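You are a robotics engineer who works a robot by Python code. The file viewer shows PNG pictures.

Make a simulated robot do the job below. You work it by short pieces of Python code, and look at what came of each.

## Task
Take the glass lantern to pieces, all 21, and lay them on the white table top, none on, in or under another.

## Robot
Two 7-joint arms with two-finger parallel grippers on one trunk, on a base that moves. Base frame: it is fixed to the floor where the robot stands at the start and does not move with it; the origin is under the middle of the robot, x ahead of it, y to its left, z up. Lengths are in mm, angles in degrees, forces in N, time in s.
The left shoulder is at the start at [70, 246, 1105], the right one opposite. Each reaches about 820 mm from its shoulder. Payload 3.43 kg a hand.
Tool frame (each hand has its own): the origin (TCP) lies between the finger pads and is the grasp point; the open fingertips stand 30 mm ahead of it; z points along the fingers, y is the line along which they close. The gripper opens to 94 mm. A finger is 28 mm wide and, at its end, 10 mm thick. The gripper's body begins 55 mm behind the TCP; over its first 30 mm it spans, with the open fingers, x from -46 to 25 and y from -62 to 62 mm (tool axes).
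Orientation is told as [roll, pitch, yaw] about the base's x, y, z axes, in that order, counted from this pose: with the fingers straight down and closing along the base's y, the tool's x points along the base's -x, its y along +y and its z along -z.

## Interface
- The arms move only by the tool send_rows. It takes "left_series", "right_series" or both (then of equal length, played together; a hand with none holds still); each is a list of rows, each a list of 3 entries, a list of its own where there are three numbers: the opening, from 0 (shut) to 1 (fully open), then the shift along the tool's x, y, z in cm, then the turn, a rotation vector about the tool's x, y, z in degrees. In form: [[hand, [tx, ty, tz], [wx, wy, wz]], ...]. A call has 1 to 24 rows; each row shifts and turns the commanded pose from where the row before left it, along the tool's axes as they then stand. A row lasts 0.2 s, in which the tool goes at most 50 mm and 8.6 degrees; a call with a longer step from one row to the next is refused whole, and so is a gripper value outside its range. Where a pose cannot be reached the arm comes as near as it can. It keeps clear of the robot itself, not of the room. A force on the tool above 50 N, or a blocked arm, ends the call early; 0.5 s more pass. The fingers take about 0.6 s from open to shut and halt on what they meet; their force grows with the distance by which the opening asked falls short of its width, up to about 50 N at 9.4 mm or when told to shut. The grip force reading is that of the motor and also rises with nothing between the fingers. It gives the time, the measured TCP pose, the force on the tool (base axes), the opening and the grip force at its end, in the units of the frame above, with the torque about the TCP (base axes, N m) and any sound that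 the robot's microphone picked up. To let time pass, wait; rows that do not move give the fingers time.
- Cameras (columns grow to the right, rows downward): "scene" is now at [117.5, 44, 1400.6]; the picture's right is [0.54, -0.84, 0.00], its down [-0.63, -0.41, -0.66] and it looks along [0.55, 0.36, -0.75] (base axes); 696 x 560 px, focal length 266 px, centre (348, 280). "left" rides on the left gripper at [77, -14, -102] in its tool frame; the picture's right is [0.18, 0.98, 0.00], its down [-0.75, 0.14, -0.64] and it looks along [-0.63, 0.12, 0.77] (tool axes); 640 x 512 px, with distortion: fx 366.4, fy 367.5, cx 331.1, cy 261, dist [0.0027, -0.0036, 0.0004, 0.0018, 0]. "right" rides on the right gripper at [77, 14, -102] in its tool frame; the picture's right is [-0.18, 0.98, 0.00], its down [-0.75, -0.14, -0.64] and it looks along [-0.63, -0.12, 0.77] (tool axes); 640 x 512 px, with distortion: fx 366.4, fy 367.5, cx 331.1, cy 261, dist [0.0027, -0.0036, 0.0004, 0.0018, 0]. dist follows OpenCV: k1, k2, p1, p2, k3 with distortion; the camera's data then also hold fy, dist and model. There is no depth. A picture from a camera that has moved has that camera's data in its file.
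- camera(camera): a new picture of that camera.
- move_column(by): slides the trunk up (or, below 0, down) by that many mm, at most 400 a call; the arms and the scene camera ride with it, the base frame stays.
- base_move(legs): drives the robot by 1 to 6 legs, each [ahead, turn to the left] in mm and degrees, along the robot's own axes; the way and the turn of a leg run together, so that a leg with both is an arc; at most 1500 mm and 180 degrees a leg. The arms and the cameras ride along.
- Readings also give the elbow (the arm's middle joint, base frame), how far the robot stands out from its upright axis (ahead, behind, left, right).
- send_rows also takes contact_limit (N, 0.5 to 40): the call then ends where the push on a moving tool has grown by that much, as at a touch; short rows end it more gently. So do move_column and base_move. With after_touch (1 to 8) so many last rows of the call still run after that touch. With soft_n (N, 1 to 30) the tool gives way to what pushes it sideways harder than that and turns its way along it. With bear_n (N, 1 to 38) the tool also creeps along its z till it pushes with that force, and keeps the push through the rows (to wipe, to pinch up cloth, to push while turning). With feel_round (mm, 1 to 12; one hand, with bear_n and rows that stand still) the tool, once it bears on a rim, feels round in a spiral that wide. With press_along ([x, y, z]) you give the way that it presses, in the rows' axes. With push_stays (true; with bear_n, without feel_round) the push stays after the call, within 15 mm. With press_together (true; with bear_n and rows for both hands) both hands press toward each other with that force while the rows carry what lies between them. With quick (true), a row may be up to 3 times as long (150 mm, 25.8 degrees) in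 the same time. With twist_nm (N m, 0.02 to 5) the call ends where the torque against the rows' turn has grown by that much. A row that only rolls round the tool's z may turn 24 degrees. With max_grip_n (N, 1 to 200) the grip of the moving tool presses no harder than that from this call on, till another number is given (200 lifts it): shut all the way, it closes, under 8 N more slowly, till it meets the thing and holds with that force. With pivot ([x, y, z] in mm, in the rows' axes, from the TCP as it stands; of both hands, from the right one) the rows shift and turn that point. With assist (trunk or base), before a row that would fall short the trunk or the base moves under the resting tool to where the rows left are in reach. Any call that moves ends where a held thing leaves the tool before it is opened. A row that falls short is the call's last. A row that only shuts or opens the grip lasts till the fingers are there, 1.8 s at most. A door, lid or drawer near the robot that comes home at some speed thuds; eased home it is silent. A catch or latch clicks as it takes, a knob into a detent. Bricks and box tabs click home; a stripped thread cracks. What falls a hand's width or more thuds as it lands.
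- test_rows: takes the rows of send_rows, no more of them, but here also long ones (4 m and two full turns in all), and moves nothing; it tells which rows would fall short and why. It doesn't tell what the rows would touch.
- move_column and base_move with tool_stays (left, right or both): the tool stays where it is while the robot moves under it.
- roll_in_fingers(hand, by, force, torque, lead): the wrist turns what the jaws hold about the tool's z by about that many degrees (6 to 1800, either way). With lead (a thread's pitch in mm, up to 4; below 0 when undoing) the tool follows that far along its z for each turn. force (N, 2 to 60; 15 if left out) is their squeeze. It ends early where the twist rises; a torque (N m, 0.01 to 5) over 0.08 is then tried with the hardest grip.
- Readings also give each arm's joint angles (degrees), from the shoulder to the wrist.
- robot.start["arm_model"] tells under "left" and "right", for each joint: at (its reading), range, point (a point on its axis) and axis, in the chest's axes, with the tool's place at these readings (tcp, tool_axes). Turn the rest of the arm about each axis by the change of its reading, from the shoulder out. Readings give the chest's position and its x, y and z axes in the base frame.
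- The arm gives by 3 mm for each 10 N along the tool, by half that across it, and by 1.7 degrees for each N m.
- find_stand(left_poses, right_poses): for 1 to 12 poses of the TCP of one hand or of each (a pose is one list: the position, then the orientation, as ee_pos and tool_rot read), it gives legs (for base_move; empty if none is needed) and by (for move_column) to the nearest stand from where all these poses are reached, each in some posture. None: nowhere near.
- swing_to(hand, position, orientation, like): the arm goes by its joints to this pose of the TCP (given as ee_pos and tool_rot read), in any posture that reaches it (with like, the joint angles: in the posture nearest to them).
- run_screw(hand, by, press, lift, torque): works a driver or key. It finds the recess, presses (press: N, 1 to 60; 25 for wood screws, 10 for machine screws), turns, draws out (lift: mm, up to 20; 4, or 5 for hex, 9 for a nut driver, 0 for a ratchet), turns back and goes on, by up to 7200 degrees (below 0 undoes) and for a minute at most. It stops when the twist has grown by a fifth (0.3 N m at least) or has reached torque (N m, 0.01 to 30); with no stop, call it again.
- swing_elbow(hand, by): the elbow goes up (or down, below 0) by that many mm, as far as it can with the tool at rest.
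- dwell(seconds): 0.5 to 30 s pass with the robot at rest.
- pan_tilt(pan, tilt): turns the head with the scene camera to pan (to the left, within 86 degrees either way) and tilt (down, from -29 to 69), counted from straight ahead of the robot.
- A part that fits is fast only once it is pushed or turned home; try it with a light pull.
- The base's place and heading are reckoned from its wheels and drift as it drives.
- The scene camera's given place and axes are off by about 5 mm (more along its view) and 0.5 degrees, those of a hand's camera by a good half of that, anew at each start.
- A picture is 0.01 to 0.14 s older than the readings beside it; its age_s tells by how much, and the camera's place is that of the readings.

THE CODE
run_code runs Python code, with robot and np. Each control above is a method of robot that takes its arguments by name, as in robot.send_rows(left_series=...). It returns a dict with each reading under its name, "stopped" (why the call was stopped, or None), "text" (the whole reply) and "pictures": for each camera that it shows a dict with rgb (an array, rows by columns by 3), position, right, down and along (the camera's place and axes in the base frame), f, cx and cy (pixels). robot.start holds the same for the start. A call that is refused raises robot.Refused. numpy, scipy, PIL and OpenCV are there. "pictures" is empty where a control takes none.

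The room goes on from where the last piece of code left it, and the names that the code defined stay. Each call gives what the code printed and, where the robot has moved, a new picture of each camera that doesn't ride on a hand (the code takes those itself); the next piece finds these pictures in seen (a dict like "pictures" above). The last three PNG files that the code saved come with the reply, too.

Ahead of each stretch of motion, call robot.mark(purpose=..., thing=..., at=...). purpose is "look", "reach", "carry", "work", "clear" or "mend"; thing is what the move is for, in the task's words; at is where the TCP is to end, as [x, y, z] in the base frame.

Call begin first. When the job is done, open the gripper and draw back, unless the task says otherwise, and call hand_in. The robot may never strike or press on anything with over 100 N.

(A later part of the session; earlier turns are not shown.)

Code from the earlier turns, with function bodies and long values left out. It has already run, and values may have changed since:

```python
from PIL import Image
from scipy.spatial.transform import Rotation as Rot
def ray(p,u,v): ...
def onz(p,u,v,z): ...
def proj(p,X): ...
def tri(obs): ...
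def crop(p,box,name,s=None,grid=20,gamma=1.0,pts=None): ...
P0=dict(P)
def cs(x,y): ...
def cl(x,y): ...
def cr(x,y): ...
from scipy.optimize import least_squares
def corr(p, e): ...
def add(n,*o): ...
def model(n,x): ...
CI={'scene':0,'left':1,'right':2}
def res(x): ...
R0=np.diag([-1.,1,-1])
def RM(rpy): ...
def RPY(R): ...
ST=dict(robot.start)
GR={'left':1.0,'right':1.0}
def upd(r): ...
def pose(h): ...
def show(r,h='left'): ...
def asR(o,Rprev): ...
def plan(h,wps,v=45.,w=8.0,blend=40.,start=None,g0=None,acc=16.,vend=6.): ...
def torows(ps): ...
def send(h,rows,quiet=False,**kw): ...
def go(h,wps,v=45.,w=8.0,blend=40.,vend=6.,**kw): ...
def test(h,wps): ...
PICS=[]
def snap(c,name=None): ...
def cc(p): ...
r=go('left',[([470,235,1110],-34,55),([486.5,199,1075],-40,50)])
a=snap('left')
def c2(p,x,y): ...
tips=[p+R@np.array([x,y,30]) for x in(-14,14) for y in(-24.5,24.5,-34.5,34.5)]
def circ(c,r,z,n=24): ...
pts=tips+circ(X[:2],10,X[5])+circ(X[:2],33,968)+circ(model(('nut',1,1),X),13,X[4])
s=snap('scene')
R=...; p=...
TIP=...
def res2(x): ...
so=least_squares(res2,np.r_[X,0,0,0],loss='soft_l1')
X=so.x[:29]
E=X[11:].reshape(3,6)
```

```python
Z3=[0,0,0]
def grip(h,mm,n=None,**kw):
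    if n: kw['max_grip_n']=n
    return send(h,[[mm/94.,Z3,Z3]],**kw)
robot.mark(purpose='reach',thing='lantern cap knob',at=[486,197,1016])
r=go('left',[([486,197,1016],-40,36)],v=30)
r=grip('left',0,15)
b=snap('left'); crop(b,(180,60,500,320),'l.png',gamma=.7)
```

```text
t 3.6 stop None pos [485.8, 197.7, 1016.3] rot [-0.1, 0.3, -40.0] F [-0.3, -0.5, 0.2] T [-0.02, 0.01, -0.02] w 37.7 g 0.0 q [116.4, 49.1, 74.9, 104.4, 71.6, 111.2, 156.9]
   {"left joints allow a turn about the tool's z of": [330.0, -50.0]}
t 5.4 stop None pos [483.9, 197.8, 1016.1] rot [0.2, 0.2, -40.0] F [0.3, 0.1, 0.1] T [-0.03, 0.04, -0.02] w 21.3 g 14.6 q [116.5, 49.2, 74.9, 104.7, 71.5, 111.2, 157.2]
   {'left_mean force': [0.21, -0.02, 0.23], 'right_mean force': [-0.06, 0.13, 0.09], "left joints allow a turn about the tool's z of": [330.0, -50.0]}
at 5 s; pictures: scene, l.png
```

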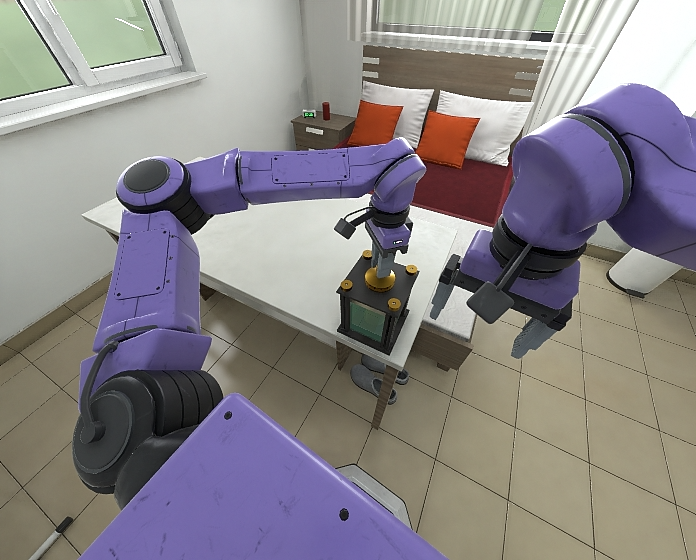

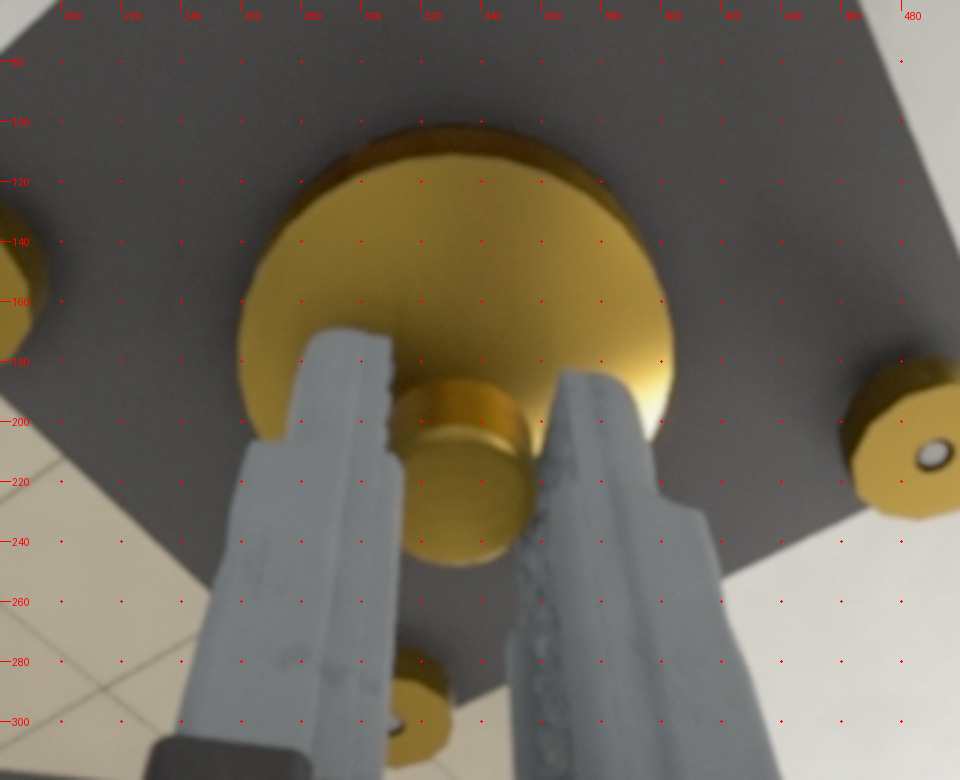

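```python
EST={'left':[np.array([485.2,197.4,1016.1]),RM([0,0.15,-40]),3],'right':[np.array([358.6,1.8,1124]),RM([0.1,0,-.1]),1]}
def meas(h): return np.array(ST[h+'_ee_pos'],float),RM(ST[h+'_tool_rot'])
def pose(h): return EST[h][0].copy(),EST[h][1].copy()
def reset(h): EST[h]=list(meas(h))+[1]
def send(h,rows,quiet=False,**kw):
    for i in range(0,len(rows),24):
        ch=rows[i:i+24]
        r=upd(robot.send_rows(**{h+'_series':ch},**kw)); GR[h]=ch[-1][0]
        p,R,n=EST[h]
        for g,t,w in ch: p=p+R@np.array(t)*10; R=R@Rot.from_rotvec(np.radians(w)).as_matrix()
        pm,Rm=meas(h); dr=Rot.from_matrix(R.T@Rm).as_rotvec()
        if r['stopped'] or np.linalg.norm(pm-p)>3.5 or np.degrees(np.linalg.norm(dr))>1.2 or 'soft_n' in kw or 'bear_n' in kw:
            if np.degrees(np.linalg.norm(dr))<.8: EST[h]=[pm,R@Rot.from_rotvec(dr*.3).as_matrix(),1]
            else: reset(h)
        else:
            k=1/(n+1); EST[h]=[p+k*(pm-p),R@Rot.from_rotvec(dr*k).as_matrix(),min(n+1,4)]
        if r['stopped']: break
    if not quiet or r['stopped']: show(r,h)
    return r
def show(r,h='left'):
    print('t',r.get('clock'),'stop',r['stopped'],'pos',r[h+'_ee_pos'],'rot',r[h+'_tool_rot'],'F',r[h+'_wrist_force'],'T',r[h+'_torque'],'w',r[h+'_width'],'g',r[h+'_grip_force'],'q',np.round(r[h+'_joint angles']).astype(int).tolist())
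    ex=[l for l in r['text'].split('\n') if l.split(':')[0] not in robot.start and 'joints allow' not in l and not (('mean force' in l) and not l.startswith(h))]
    if ex: print('   ',ex)
robot.mark(purpose='work',thing='lantern cap',at=[485,197,1036])
r=go('left',[(pose('left')[0]+[0,0,20],None,None)],v=3,contact_limit=5)
b=snap('left'); crop(b,(140,20,540,340),'l.png',gamma=.7)
s=snap('right'); crop(s,(440,100,640,300),'r.png',gamma=.7)
```

```text
t 7.3 stop None pos [485.4, 197.3, 1036.5] rot [0.2, 0.2, -40.0] F [-0.2, 0.5, -1.4] T [-0.03, 0.01, -0.01] w 21.3 g 14.1 q [119, 48, 75, 103, 72, 114, 155]
at 7 s; pictures: scene, l.png, r.png
```

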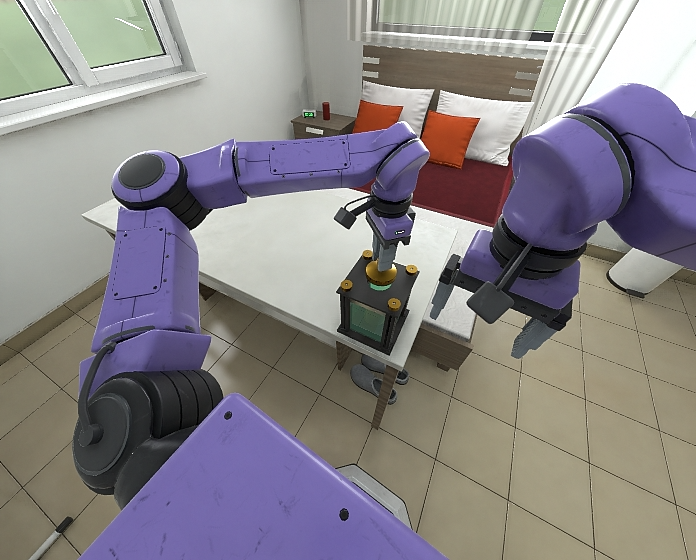

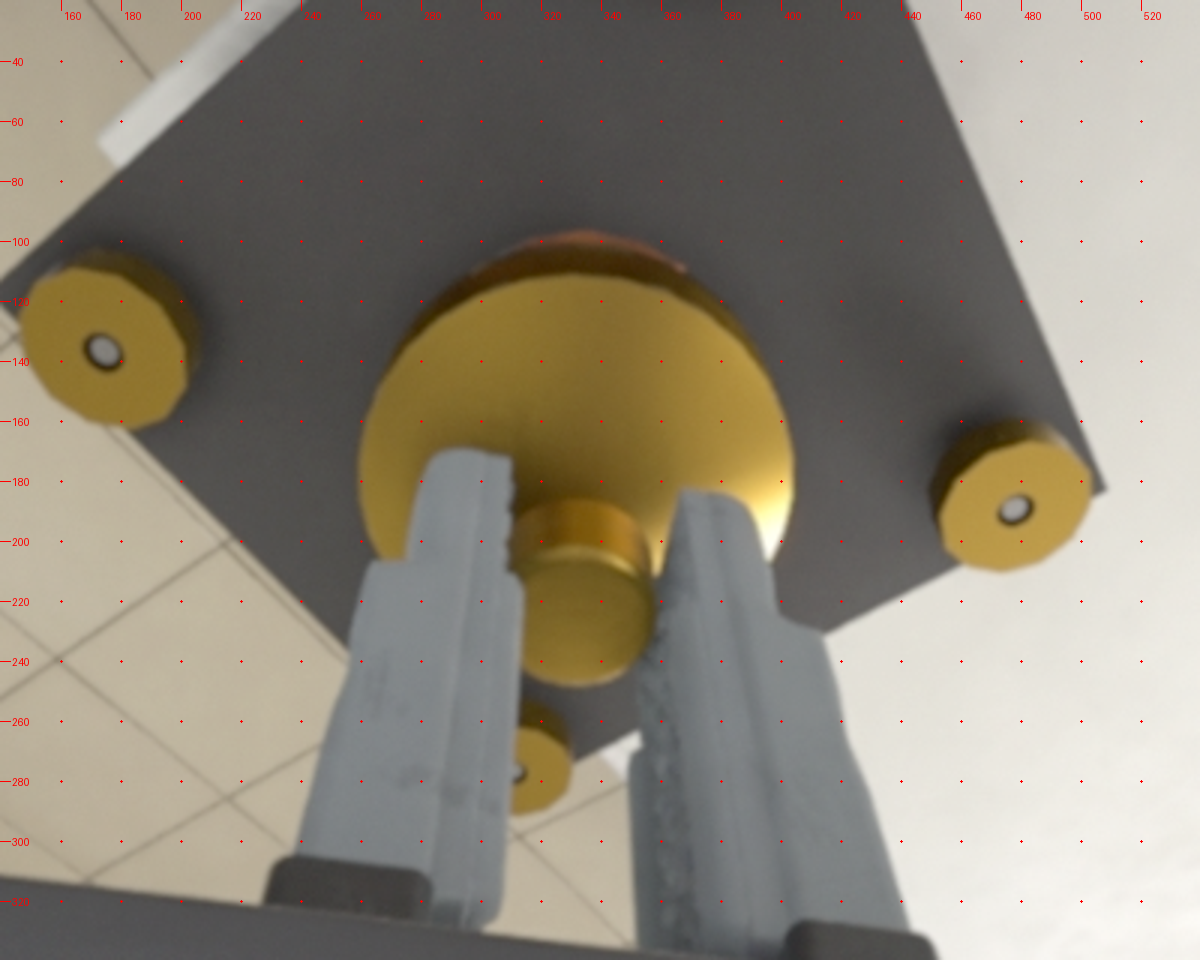

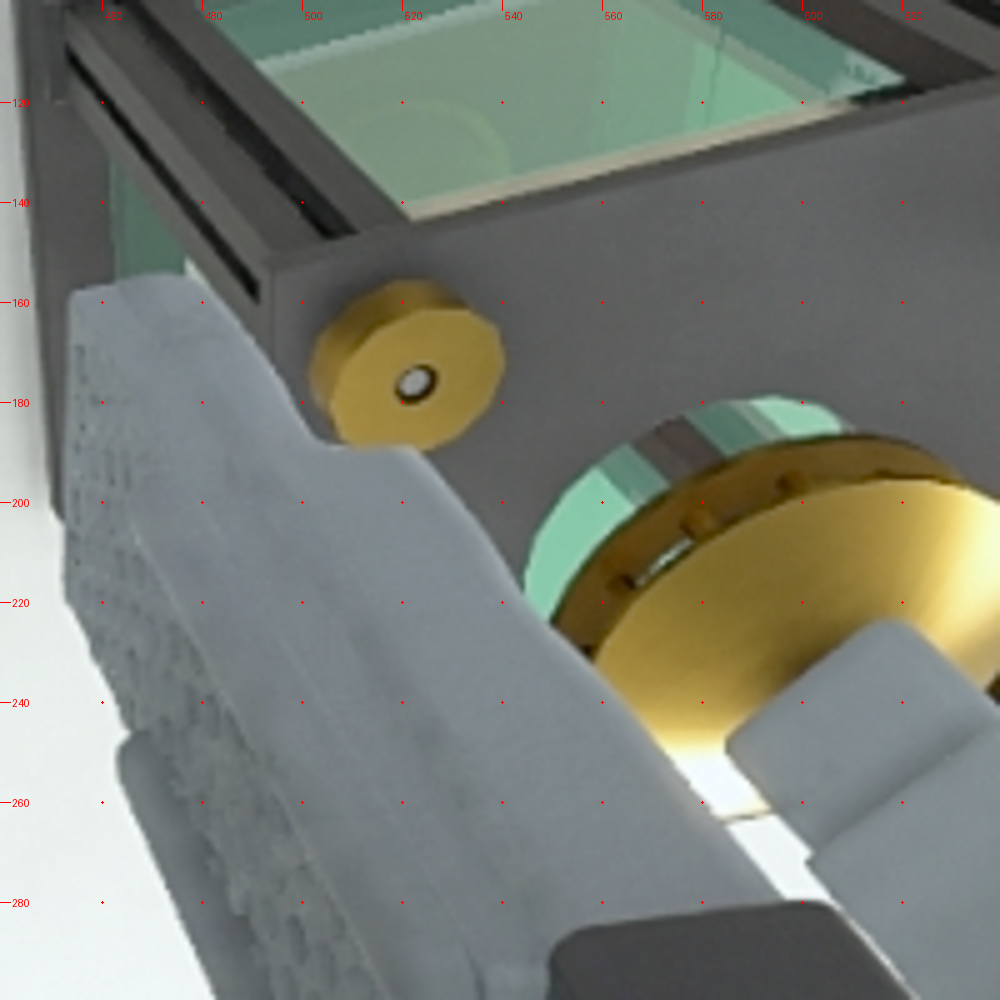

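```python
AM=robot.start['arm_model']
def fk(h,q,allp=False):
    m=AM[h];Rc=np.eye(3);t=np.zeros(3);pts=[]
    for i in range(7):
        ax=np.array(m['axis'][i]);ax=ax/np.linalg.norm(ax);pt=np.array(m['point'][i])
        pts.append(Rc@pt+t)
        Ri=Rot.from_rotvec(ax*np.radians(q[i]-m['at'][i])).as_matrix()
        t=t+Rc@(pt-Ri@pt);Rc=Rc@Ri
    C=np.array(ST['chest axes']).T;c=np.array(ST['chest position'])
    p=C@(Rc@np.array(m['tcp'])+t)+c;R=C@Rc@np.array(m['tool_axes']).T
    return (p,R,[C@x+c for x in pts]) if allp else (p,R)
def ik(h,p,R,q0=None):
    q0=np.array(ST[h+'_joint angles'] if q0 is None else q0,float);rg=np.array(AM[h]['range'])
    def f(q):
        a,B=fk(h,q);return np.r_[a-p,200*Rot.from_matrix(B.T@R).as_rotvec(),0.01*(q-q0)]
    s=least_squares(f,np.clip(q0,rg[:,0]+3.1,rg[:,1]-3.1),bounds=(rg[:,0]+3,rg[:,1]-3),max_nfev=40)
    return s.x,np.linalg.norm(s.fun[:6])
print(fk('left',ST['left_joint angles'])[0])
for p,y in [([660,180,840],-60),([690,200,840],-60),([660,330,840],-50),([640,450,840],-40),([580,580,840],-40),([500,680,840],-30),([430,730,840],-20)]:
    print(p,ik('left',np.array(p),RM([0,0,y]))[0].round(),test('left',[([p[0],p[1],1000],y,None),(p,y,None)]))
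s=cc(snap('scene'))
for n,(x,y) in dict(NR=(403,366),FR=(457,229),NL=(81,215)).items(): print(n,onz(s,x,y,783).round())
crop(s,(60,130,480,400),'s.png',pts=[[x,y,783] for x in range(400,1001,100) for y in range(100,1301,100)],grid=0)
```

```text
[ 484.53858577  196.16544055 1037.02509875]
[660, 180, 840] [ 89.  17.  74.  45.  74.  93. 119.] every row is in reach
[690, 200, 840] [ 85.   3.  75.  15.  74.  98. 101.] every row is in reach
[660, 330, 840] [ 90.  31.  73.  44.  75.  93. 114.] every row is in reach
[640, 450, 840] [ 89.  39.  72.  37.  76.  93. 109.] every row is in reach
[580, 580, 840] [88. 50. 72. 34. 78. 94. 94.] every row is in reach
[500, 680, 840] [88. 62. 70. 33. 80. 93. 91.] every row is in reach
[430, 730, 840] [97. 72. 58. 39. 85. 90. 97.] every row is in reach
NR [412.  75. 783.]
FR [1002.  129.  783.]
NL [ 296. 1408.  783.]
at 7 s; pictures: scene, s.png
```

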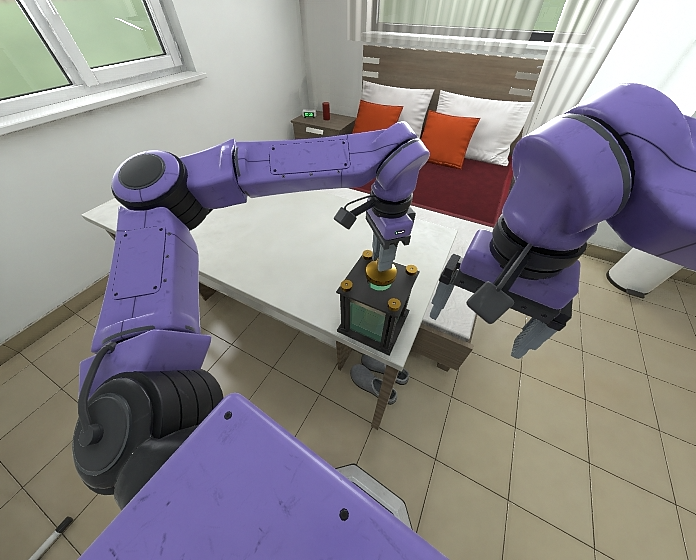

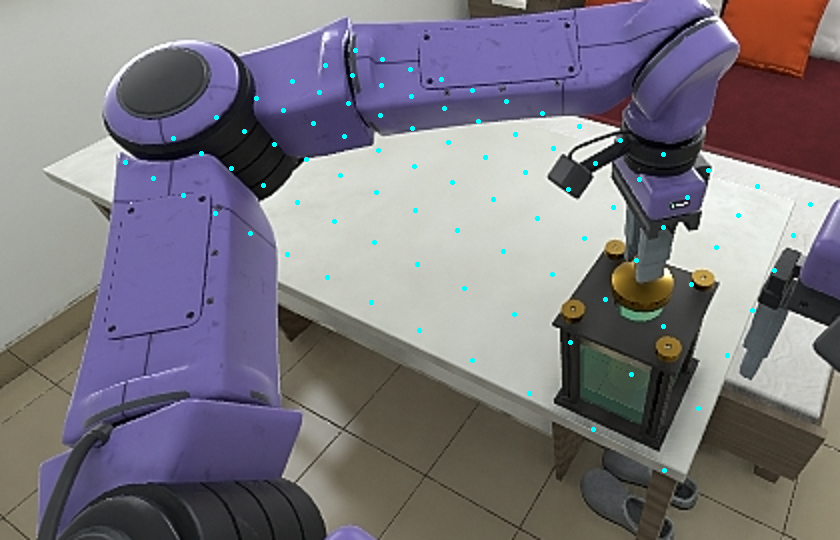

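```python
def down(h,d,lim=3,step=4.,**kw):
    p,R=pose(h);n=int(np.ceil(abs(d)/step))
    return send(h,[[GR[h],(R.T@np.array([0,0,-d/n])/10).tolist(),Z3]]*n,contact_limit=lim,**kw)
robot.mark(purpose='carry',thing='lantern cap',at=[555,395,855])
r=go('left',[([486,199,1075],None,None),([552,388,1060],-60,None),([555,395,885],-60,None)],blend=50)
s=snap('scene'); crop(s,(270,190,430,340),'s.png',gamma=.8)
r=down('left',42,3)
b=snap('left'); crop(b,(0,0,640,400),'l.png',gamma=.8,grid=40)
s=snap('scene'); crop(s,(270,190,430,340),'s2.png',gamma=.8)
```

```text
t 10.4 stop None pos [554.8, 394.1, 886.8] rot [0.2, 0.0, -59.9] F [-0.4, 0.3, -2.2] T [-0.03, 0.01, -0.02] w 21.3 g 14.6 q [106, 60, 63, 83, 72, 93, 113]
t 13.1 stop stopped in row 11 (left hand): the force on the tool changed by as much as was asked; the commanded pose now lies on the row's line, as far along as the tool got pos [554.8, 393.8, 851.6] rot [0.2, 0.0, -59.9] F [-0.3, 0.4, -1.7] T [0.01, 0.0, 0.02] w 21.3 g 14.5 q [102, 59, 63, 82, 73, 88, 115]
    ["stopped in row 11 (left hand): the force on the tool changed by as much as was asked; the commanded pose now lies on the row's line, as far along as the tool got"]
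at 13 s; pictures: scene, s.png, l.png, s2.png
```

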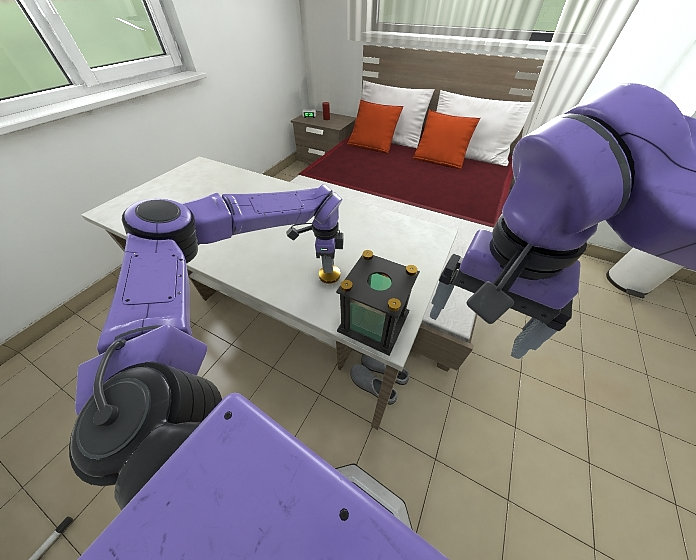

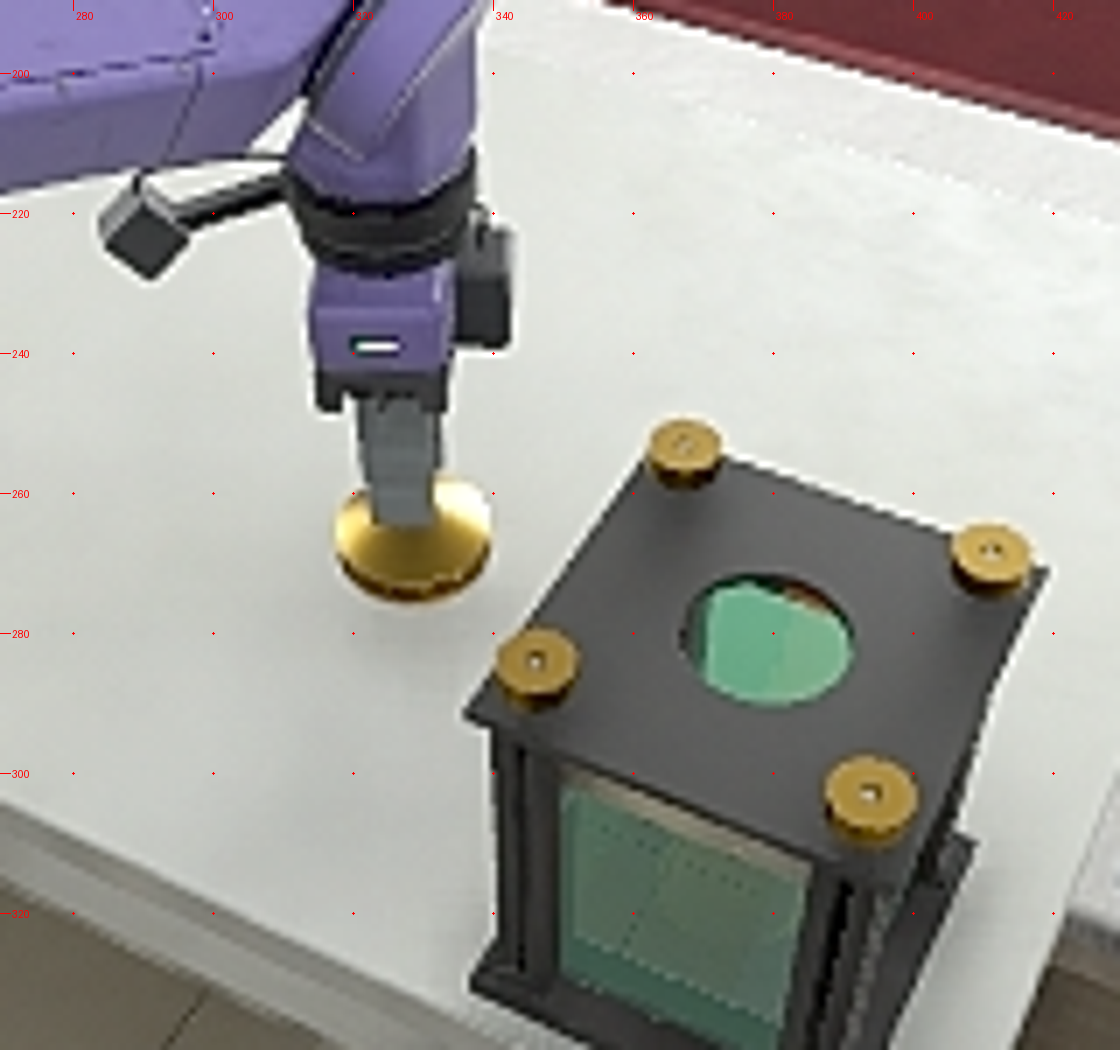

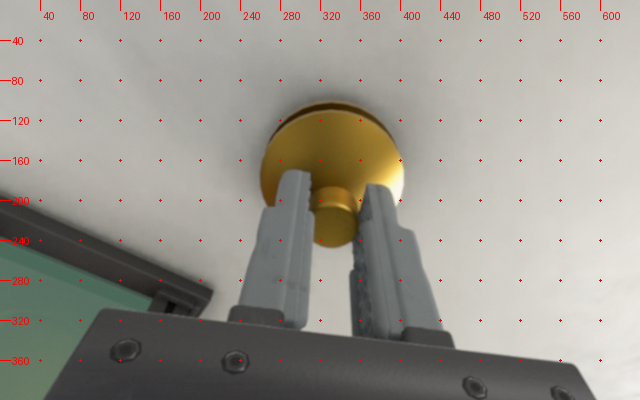

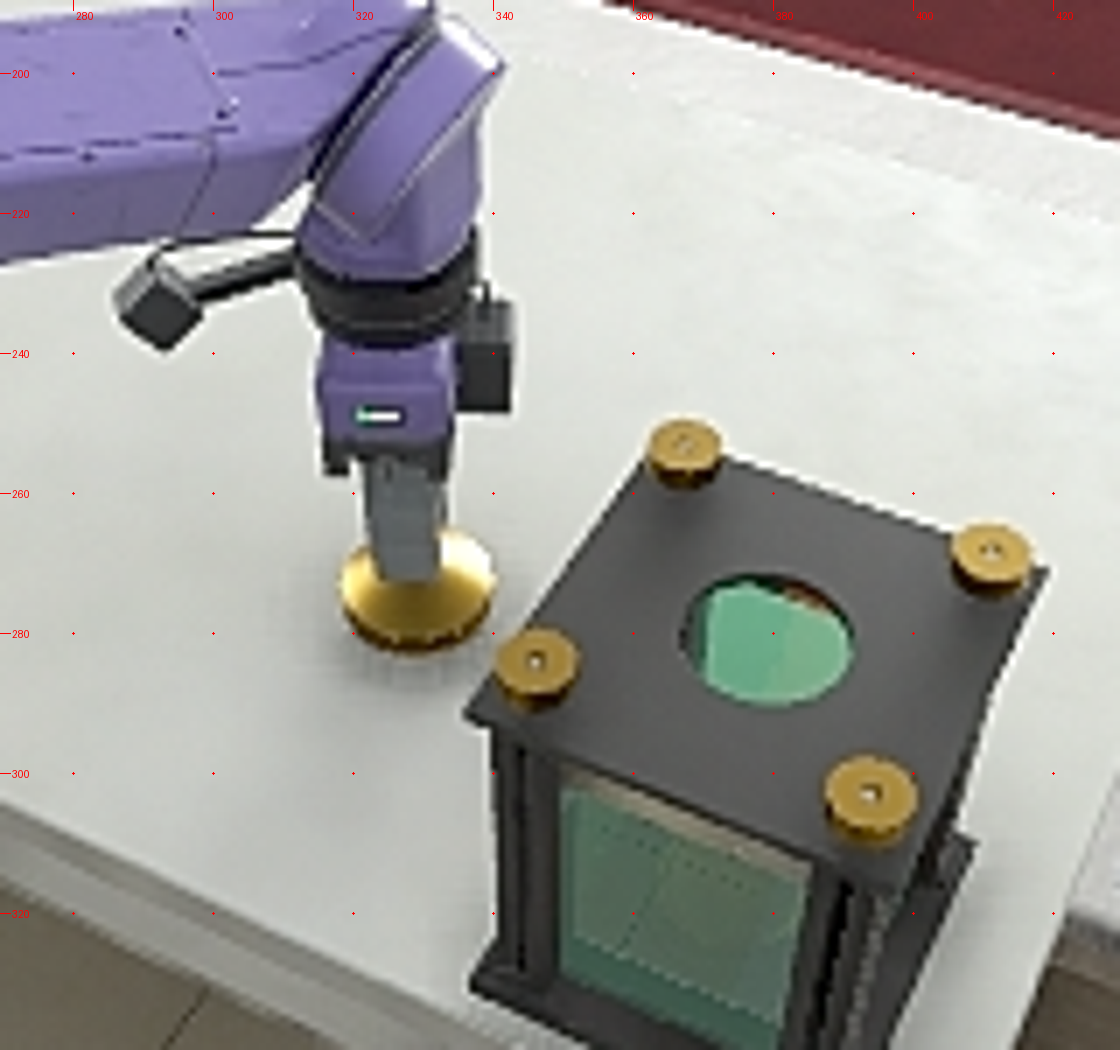

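```python
robot.mark(purpose='clear',thing='lantern cap',at=[555,394,1030])
r=grip('left',42)
n=model(('nut',1,1),X);print(n)
robot.mark(purpose='reach',thing='far left nut',at=[n[0],n[1],1012])
r=go('left',[([555,394,1035],None,None),([n[0],n[1],1035],-85,None),([n[0],n[1],1008],-85,None)],blend=50)
b=snap('left'); crop(cc(b),(140,20,540,340),'l.png',gamma=.7,pts=[model(('nut',i,j),X) for i in(-1,1) for j in(-1,1)]+circ(n,13,n[2]))
crop(b,(0,0,640,512),'l2.png',gamma=.7,s=2,grid=0)
```

```text
t 13.8 stop None pos [554.9, 394.0, 851.4] rot [0.2, 0.0, -59.9] F [-0.3, -0.1, 0.4] T [0.0, -0.01, 0.02] w 42.1 g 0.0 q [102, 59, 63, 82, 73, 88, 115]
    ['left_mean force: [-0.42, 0.15, -0.65]']
[536.17707451 256.16262451 963.98678905]
t 16.5 stop None pos [536.9, 257.2, 1008.9] rot [-0.1, 0.3, -85.0] F [0.2, 0.5, -0.4] T [-0.02, 0.0, 0.02] w 42.1 g 0.0 q [120, 49, 66, 92, 75, 108, 100]
at 16 s; pictures: scene, l.png, l2.png
```

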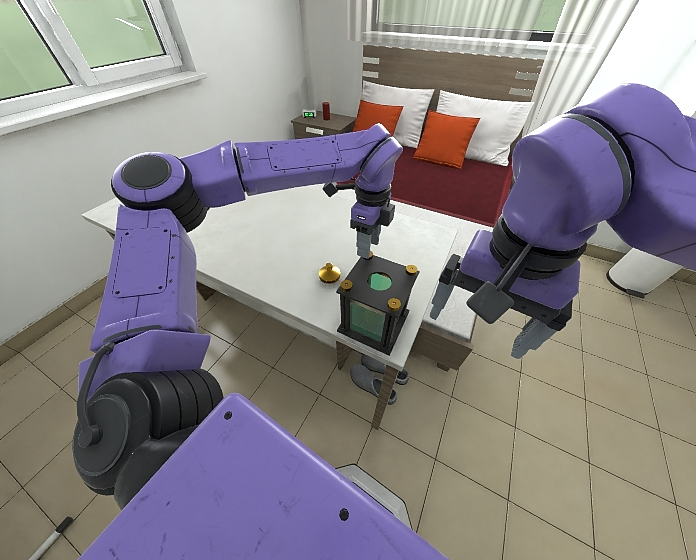

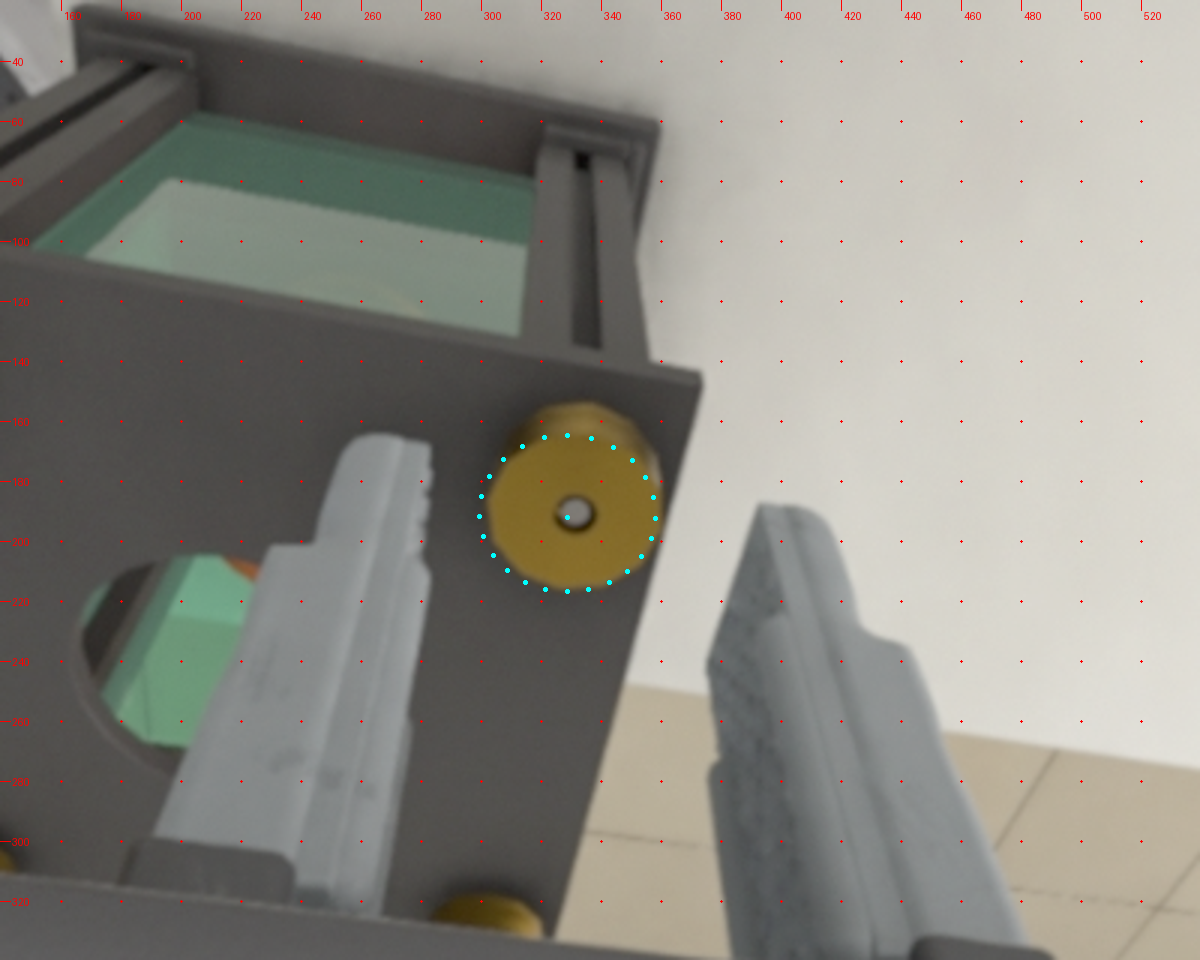

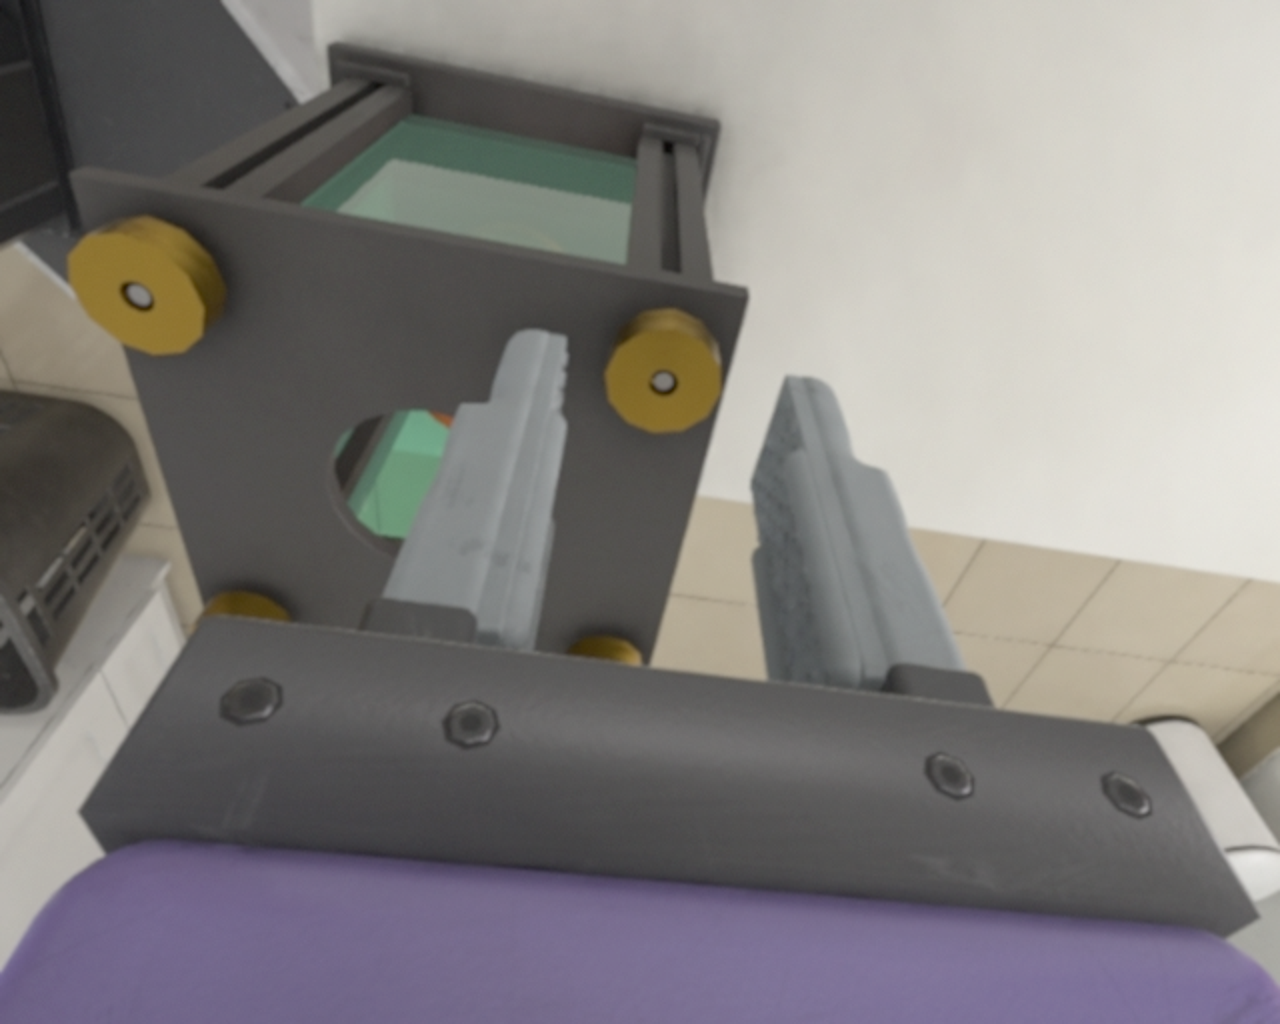

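```python
add(('nut',1,1),c2(b,663.5,382.5));add(('nut',-1,1),c2(b,138,296));add(('roof',1,1),c2(b,748,295));add(('roof',-1,1),c2(b,68,175));add(('bt',1,1),c2(b,720,128));add(('bt',-1,1),c2(b,328,50))
so=least_squares(res2,np.r_[X,0,0,0],loss='soft_l1');X=so.x[:29];E=X[11:].reshape(3,6)
print(X[:11].round(1));print(E.round(2),so.x[29:])
n=model(('nut',1,1),X);print(n,onz(cc(b),331.2,190.7,X[4]))
robot.mark(purpose='reach',thing='far left nut',at=[n[0],n[1],985])
r=go('left',[([n[0],n[1],X[4]+21],-85,36)],v=20)
b1=snap('left')
robot.mark(purpose='work',thing='far left nut',at=[n[0],n[1],987])
r=upd(robot.roll_in_fingers(hand='left',by=-360,force=15,lead=-1.0)); show(r)
b2=snap('left')
crop(b1,(0,0,640,400),'l.png',gamma=.7,s=2,grid=40);crop(b2,(0,0,640,400),'l2.png',gamma=.7,s=2,grid=40)
```

```text
[487.  196.6   5.   55.  963.1 996.4  74.3 789.1 781.   71.8 948.5]
[[ 1.21  1.69 -2.71  0.22  0.2   0.42]
 [ 0.93 -2.03  0.27  0.07 -0.   -0.06]
 [-3.09 -1.76 -1.75  0.11 -0.07  0.13]] [-0.35176766  0.21458333 -0.39552424]
[537.02527702 256.22943778 963.08142458] [537.36686359 256.22440038 963.08142458]
t 17.4 stop None pos [536.6, 255.3, 985.4] rot [-0.1, 0.1, -85.2] F [1.0, 0.3, -0.4] T [0.0, -0.02, 0.02] w 35.9 g 0.1 q [117, 49, 66, 93, 74, 104, 102]
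t 38.1 stop None pos [536.1, 255.6, 985.6] rot [0.0, -0.3, -84.8] F [-0.4, 1.2, 0.0] T [0.01, 0.01, 0.01] w 39.1 g 0.0 q [121, 48, 61, 94, 79, 101, 103]
    ['left_mean force: [-0.1, -0.19, 0.0]', 'fingers rolled: -360.0', 'strokes: 3']
at 38 s; pictures: scene, l.png, l2.png
```

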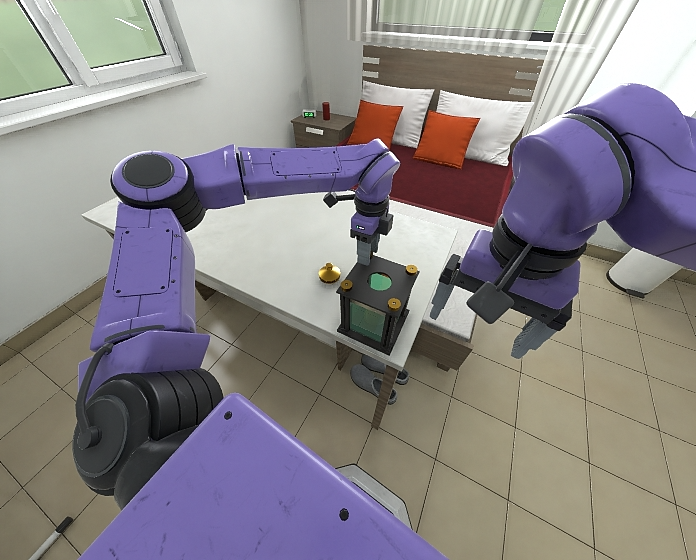

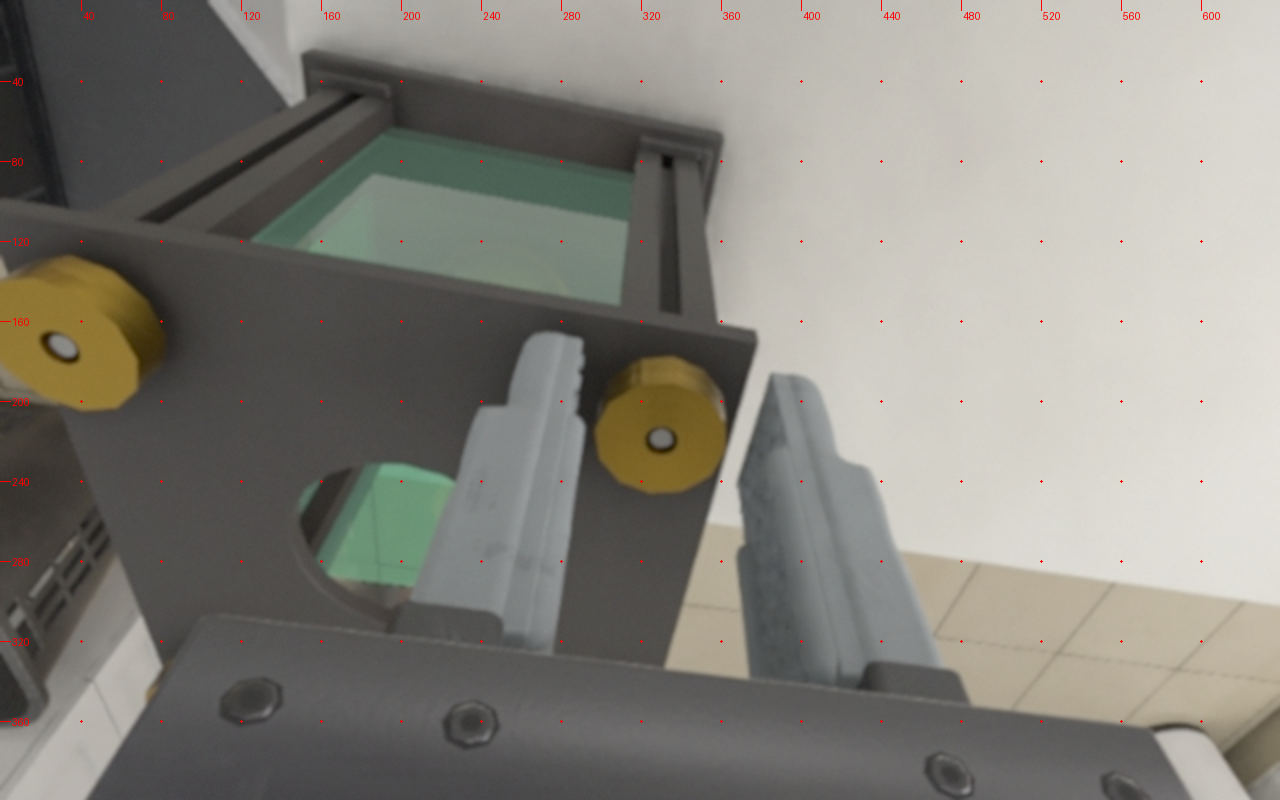

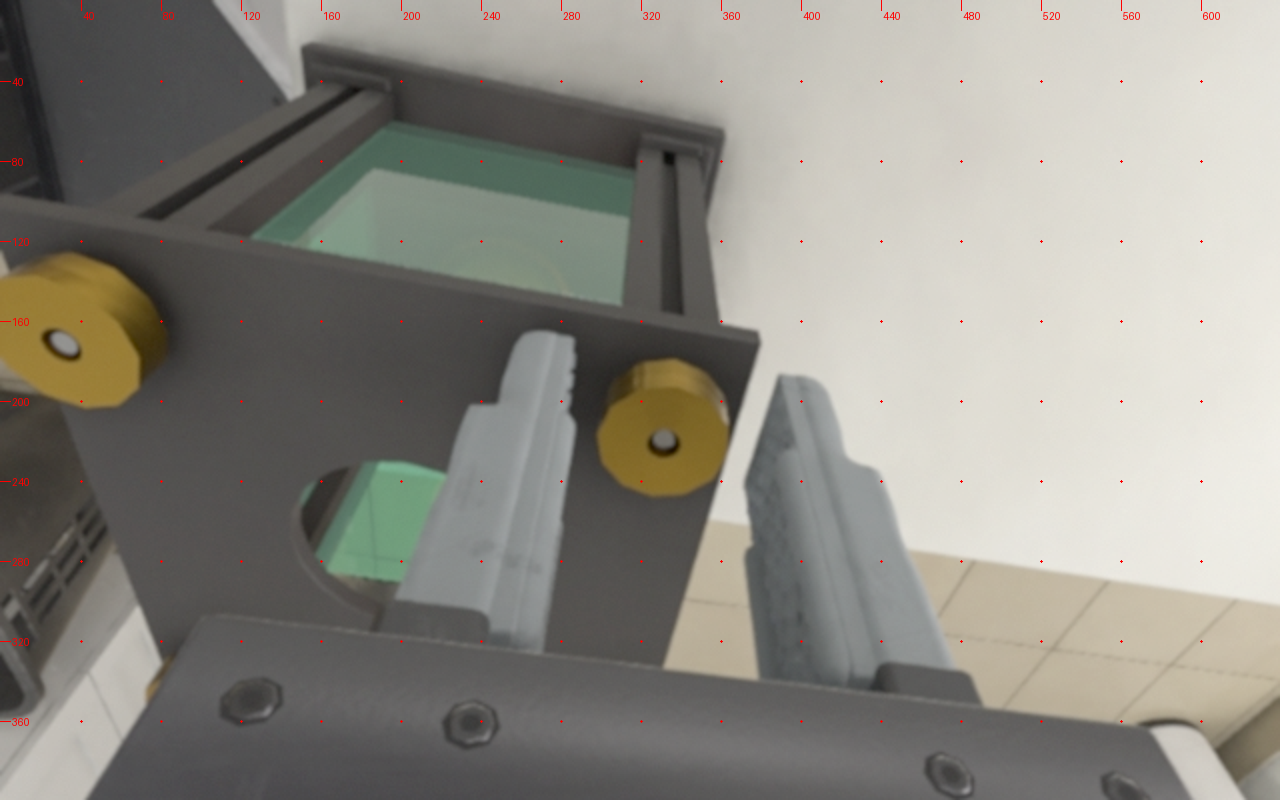

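```python
import time
t0=time.time()
r=upd(robot.roll_in_fingers(hand='left',by=-1440,force=12,lead=-1.0)); show(r);print(time.time()-t0)
b3=snap('left')
crop(b1,(260,140,420,280),'l.png',gamma=.7);crop(b3,(260,140,420,280),'l2.png',gamma=.7)
```

```text
t 85.7 stop it has come off its thread and is still held pos [536.3, 256.5, 993.7] rot [0.5, 0.0, -34.4] F [0.3, 0.9, 0.7] T [-0.03, -0.01, 0.0] w 25.4 g 7.3 q [125, 46, 56, 94, 82, 99, 154]
    ['fingers rolled: -1130.0', 'strokes: 7']
95.83046364784241
at 86 s; pictures: scene, l.png, l2.png
```

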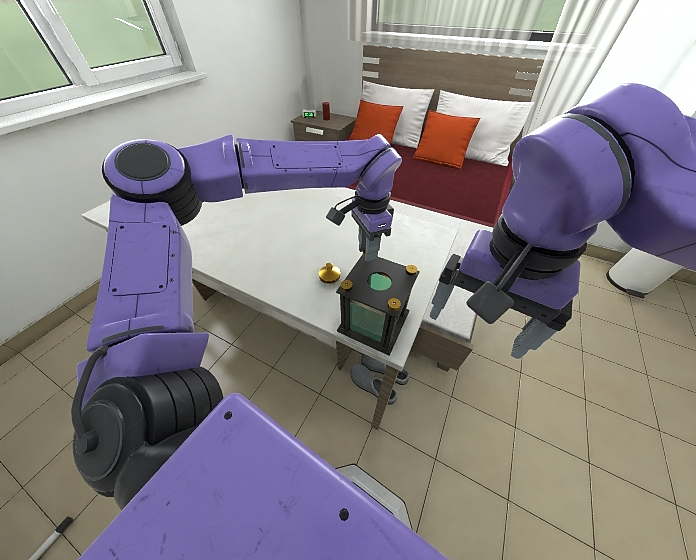

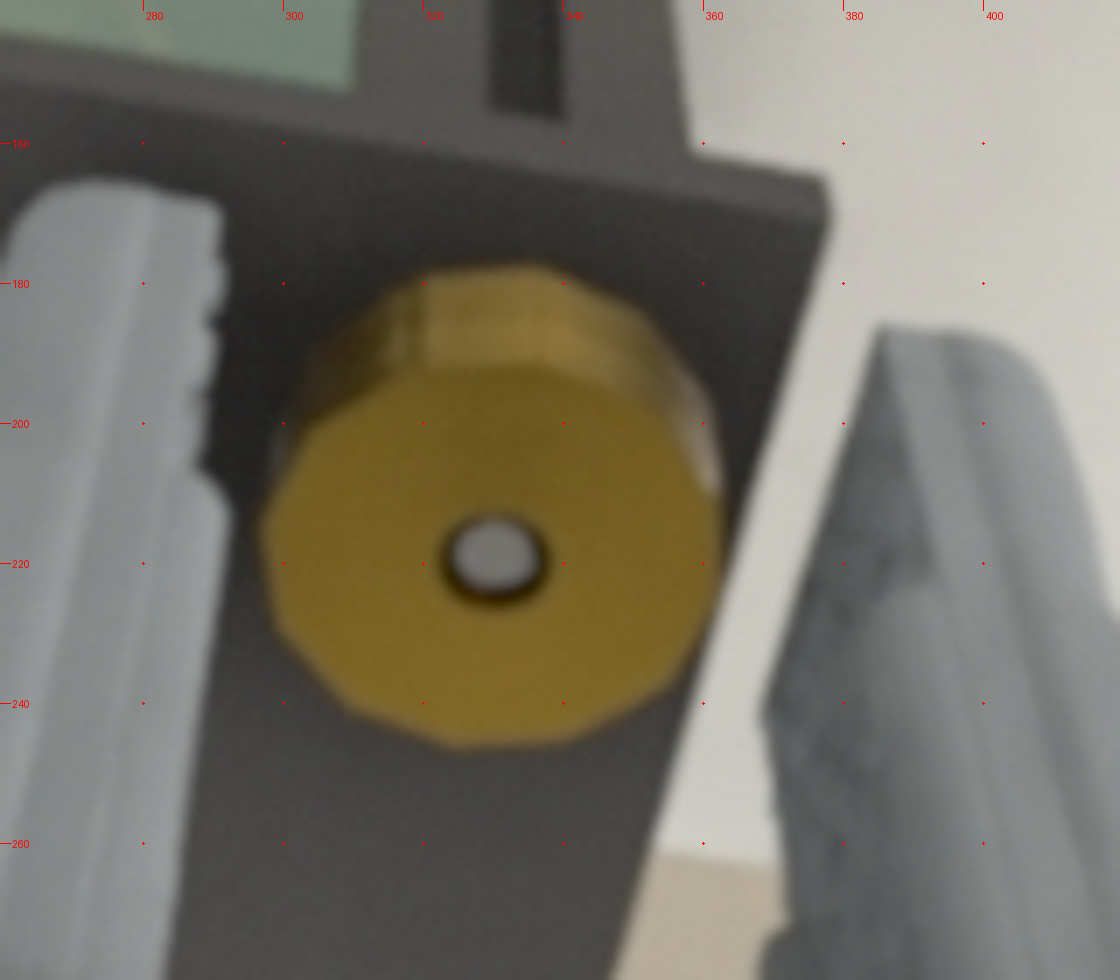

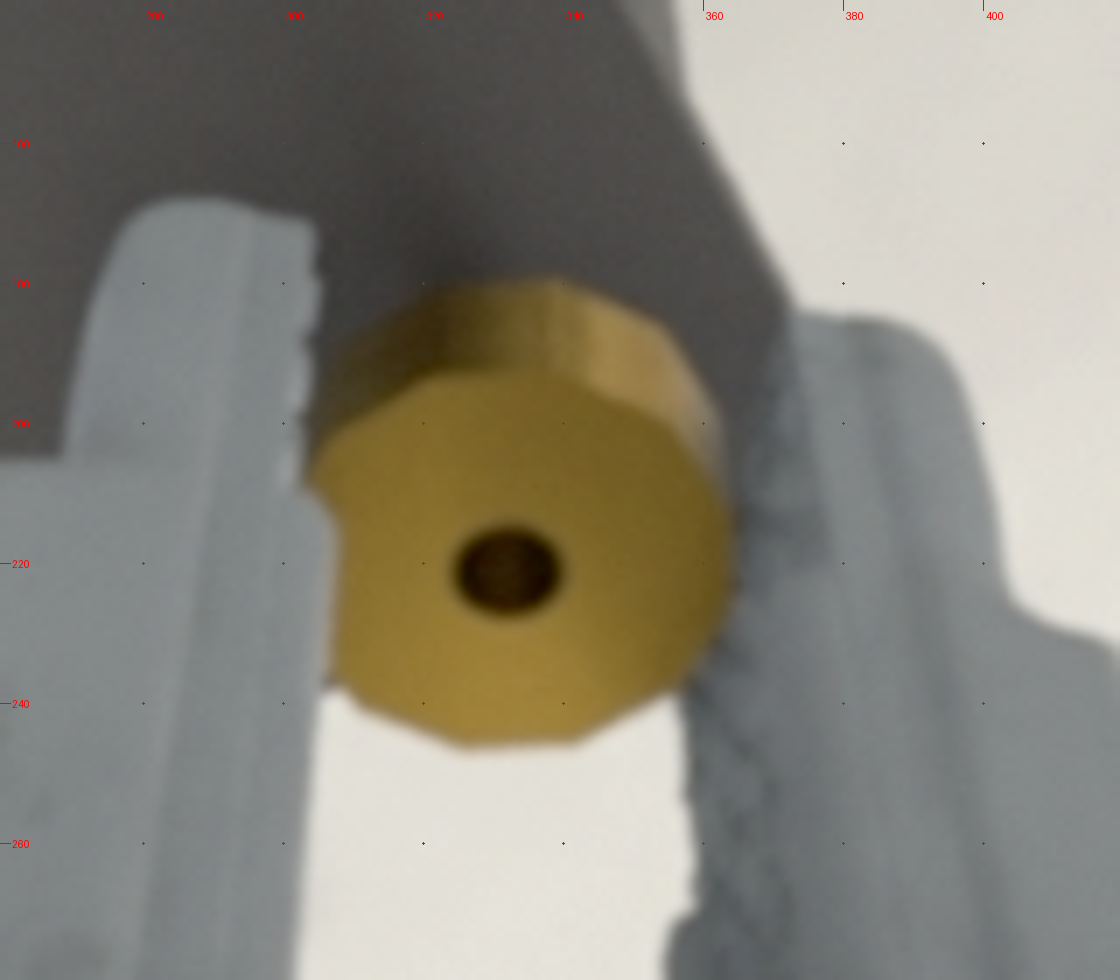

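```python
reset('left');GR['left']=0
ZT=781.
NP=[(616,480,-67),(631,440,-71),(643,399,-75),(652,357,-79)]
def nut_away(k,zt):
    x,y,yaw=NP[k];p,R=pose('left')
    robot.mark(purpose='carry',thing='nut',at=[x,y,zt])
    r=go('left',[([p[0],p[1],1045],None,0),([x,y,1025],yaw,0),([x,y,zt+10],yaw,0)],blend=45,max_grip_n=15)
    if r['stopped']: return r
    return down('left',18,3,step=3)
r=nut_away(0,818)
b=snap('left');crop(b,(200,100,460,300),'l.png',gamma=.8)
s=snap('scene'); crop(s,(270,190,430,340),'s.png',gamma=.8)
```

```text
t 88.9 stop None pos [615.5, 479.6, 828.9] rot [0.2, 0.0, -67.0] F [0.1, 1.0, -0.8] T [0.05, 0.01, 0.0] w 25.0 g 13.7 q [96, 44, 54, 45, 92, 85, 84]
t 90.8 stop stopped in row 6 (left hand): the force on the tool changed by as much as was asked; the commanded pose now lies on the row's line, as far along as the tool got pos [617.5, 479.0, 814.5] rot [0.2, 0.0, -67.0] F [0.7, 0.8, -0.2] T [0.0, 0.02, 0.02] w 25.0 g 13.4 q [94, 43, 54, 44, 93, 83, 84]
    ["stopped in row 6 (left hand): the force on the tool changed by as much as was asked; the commanded pose now lies on the row's line, as far along as the tool got"]
at 91 s; pictures: scene, l.png, s.png
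```

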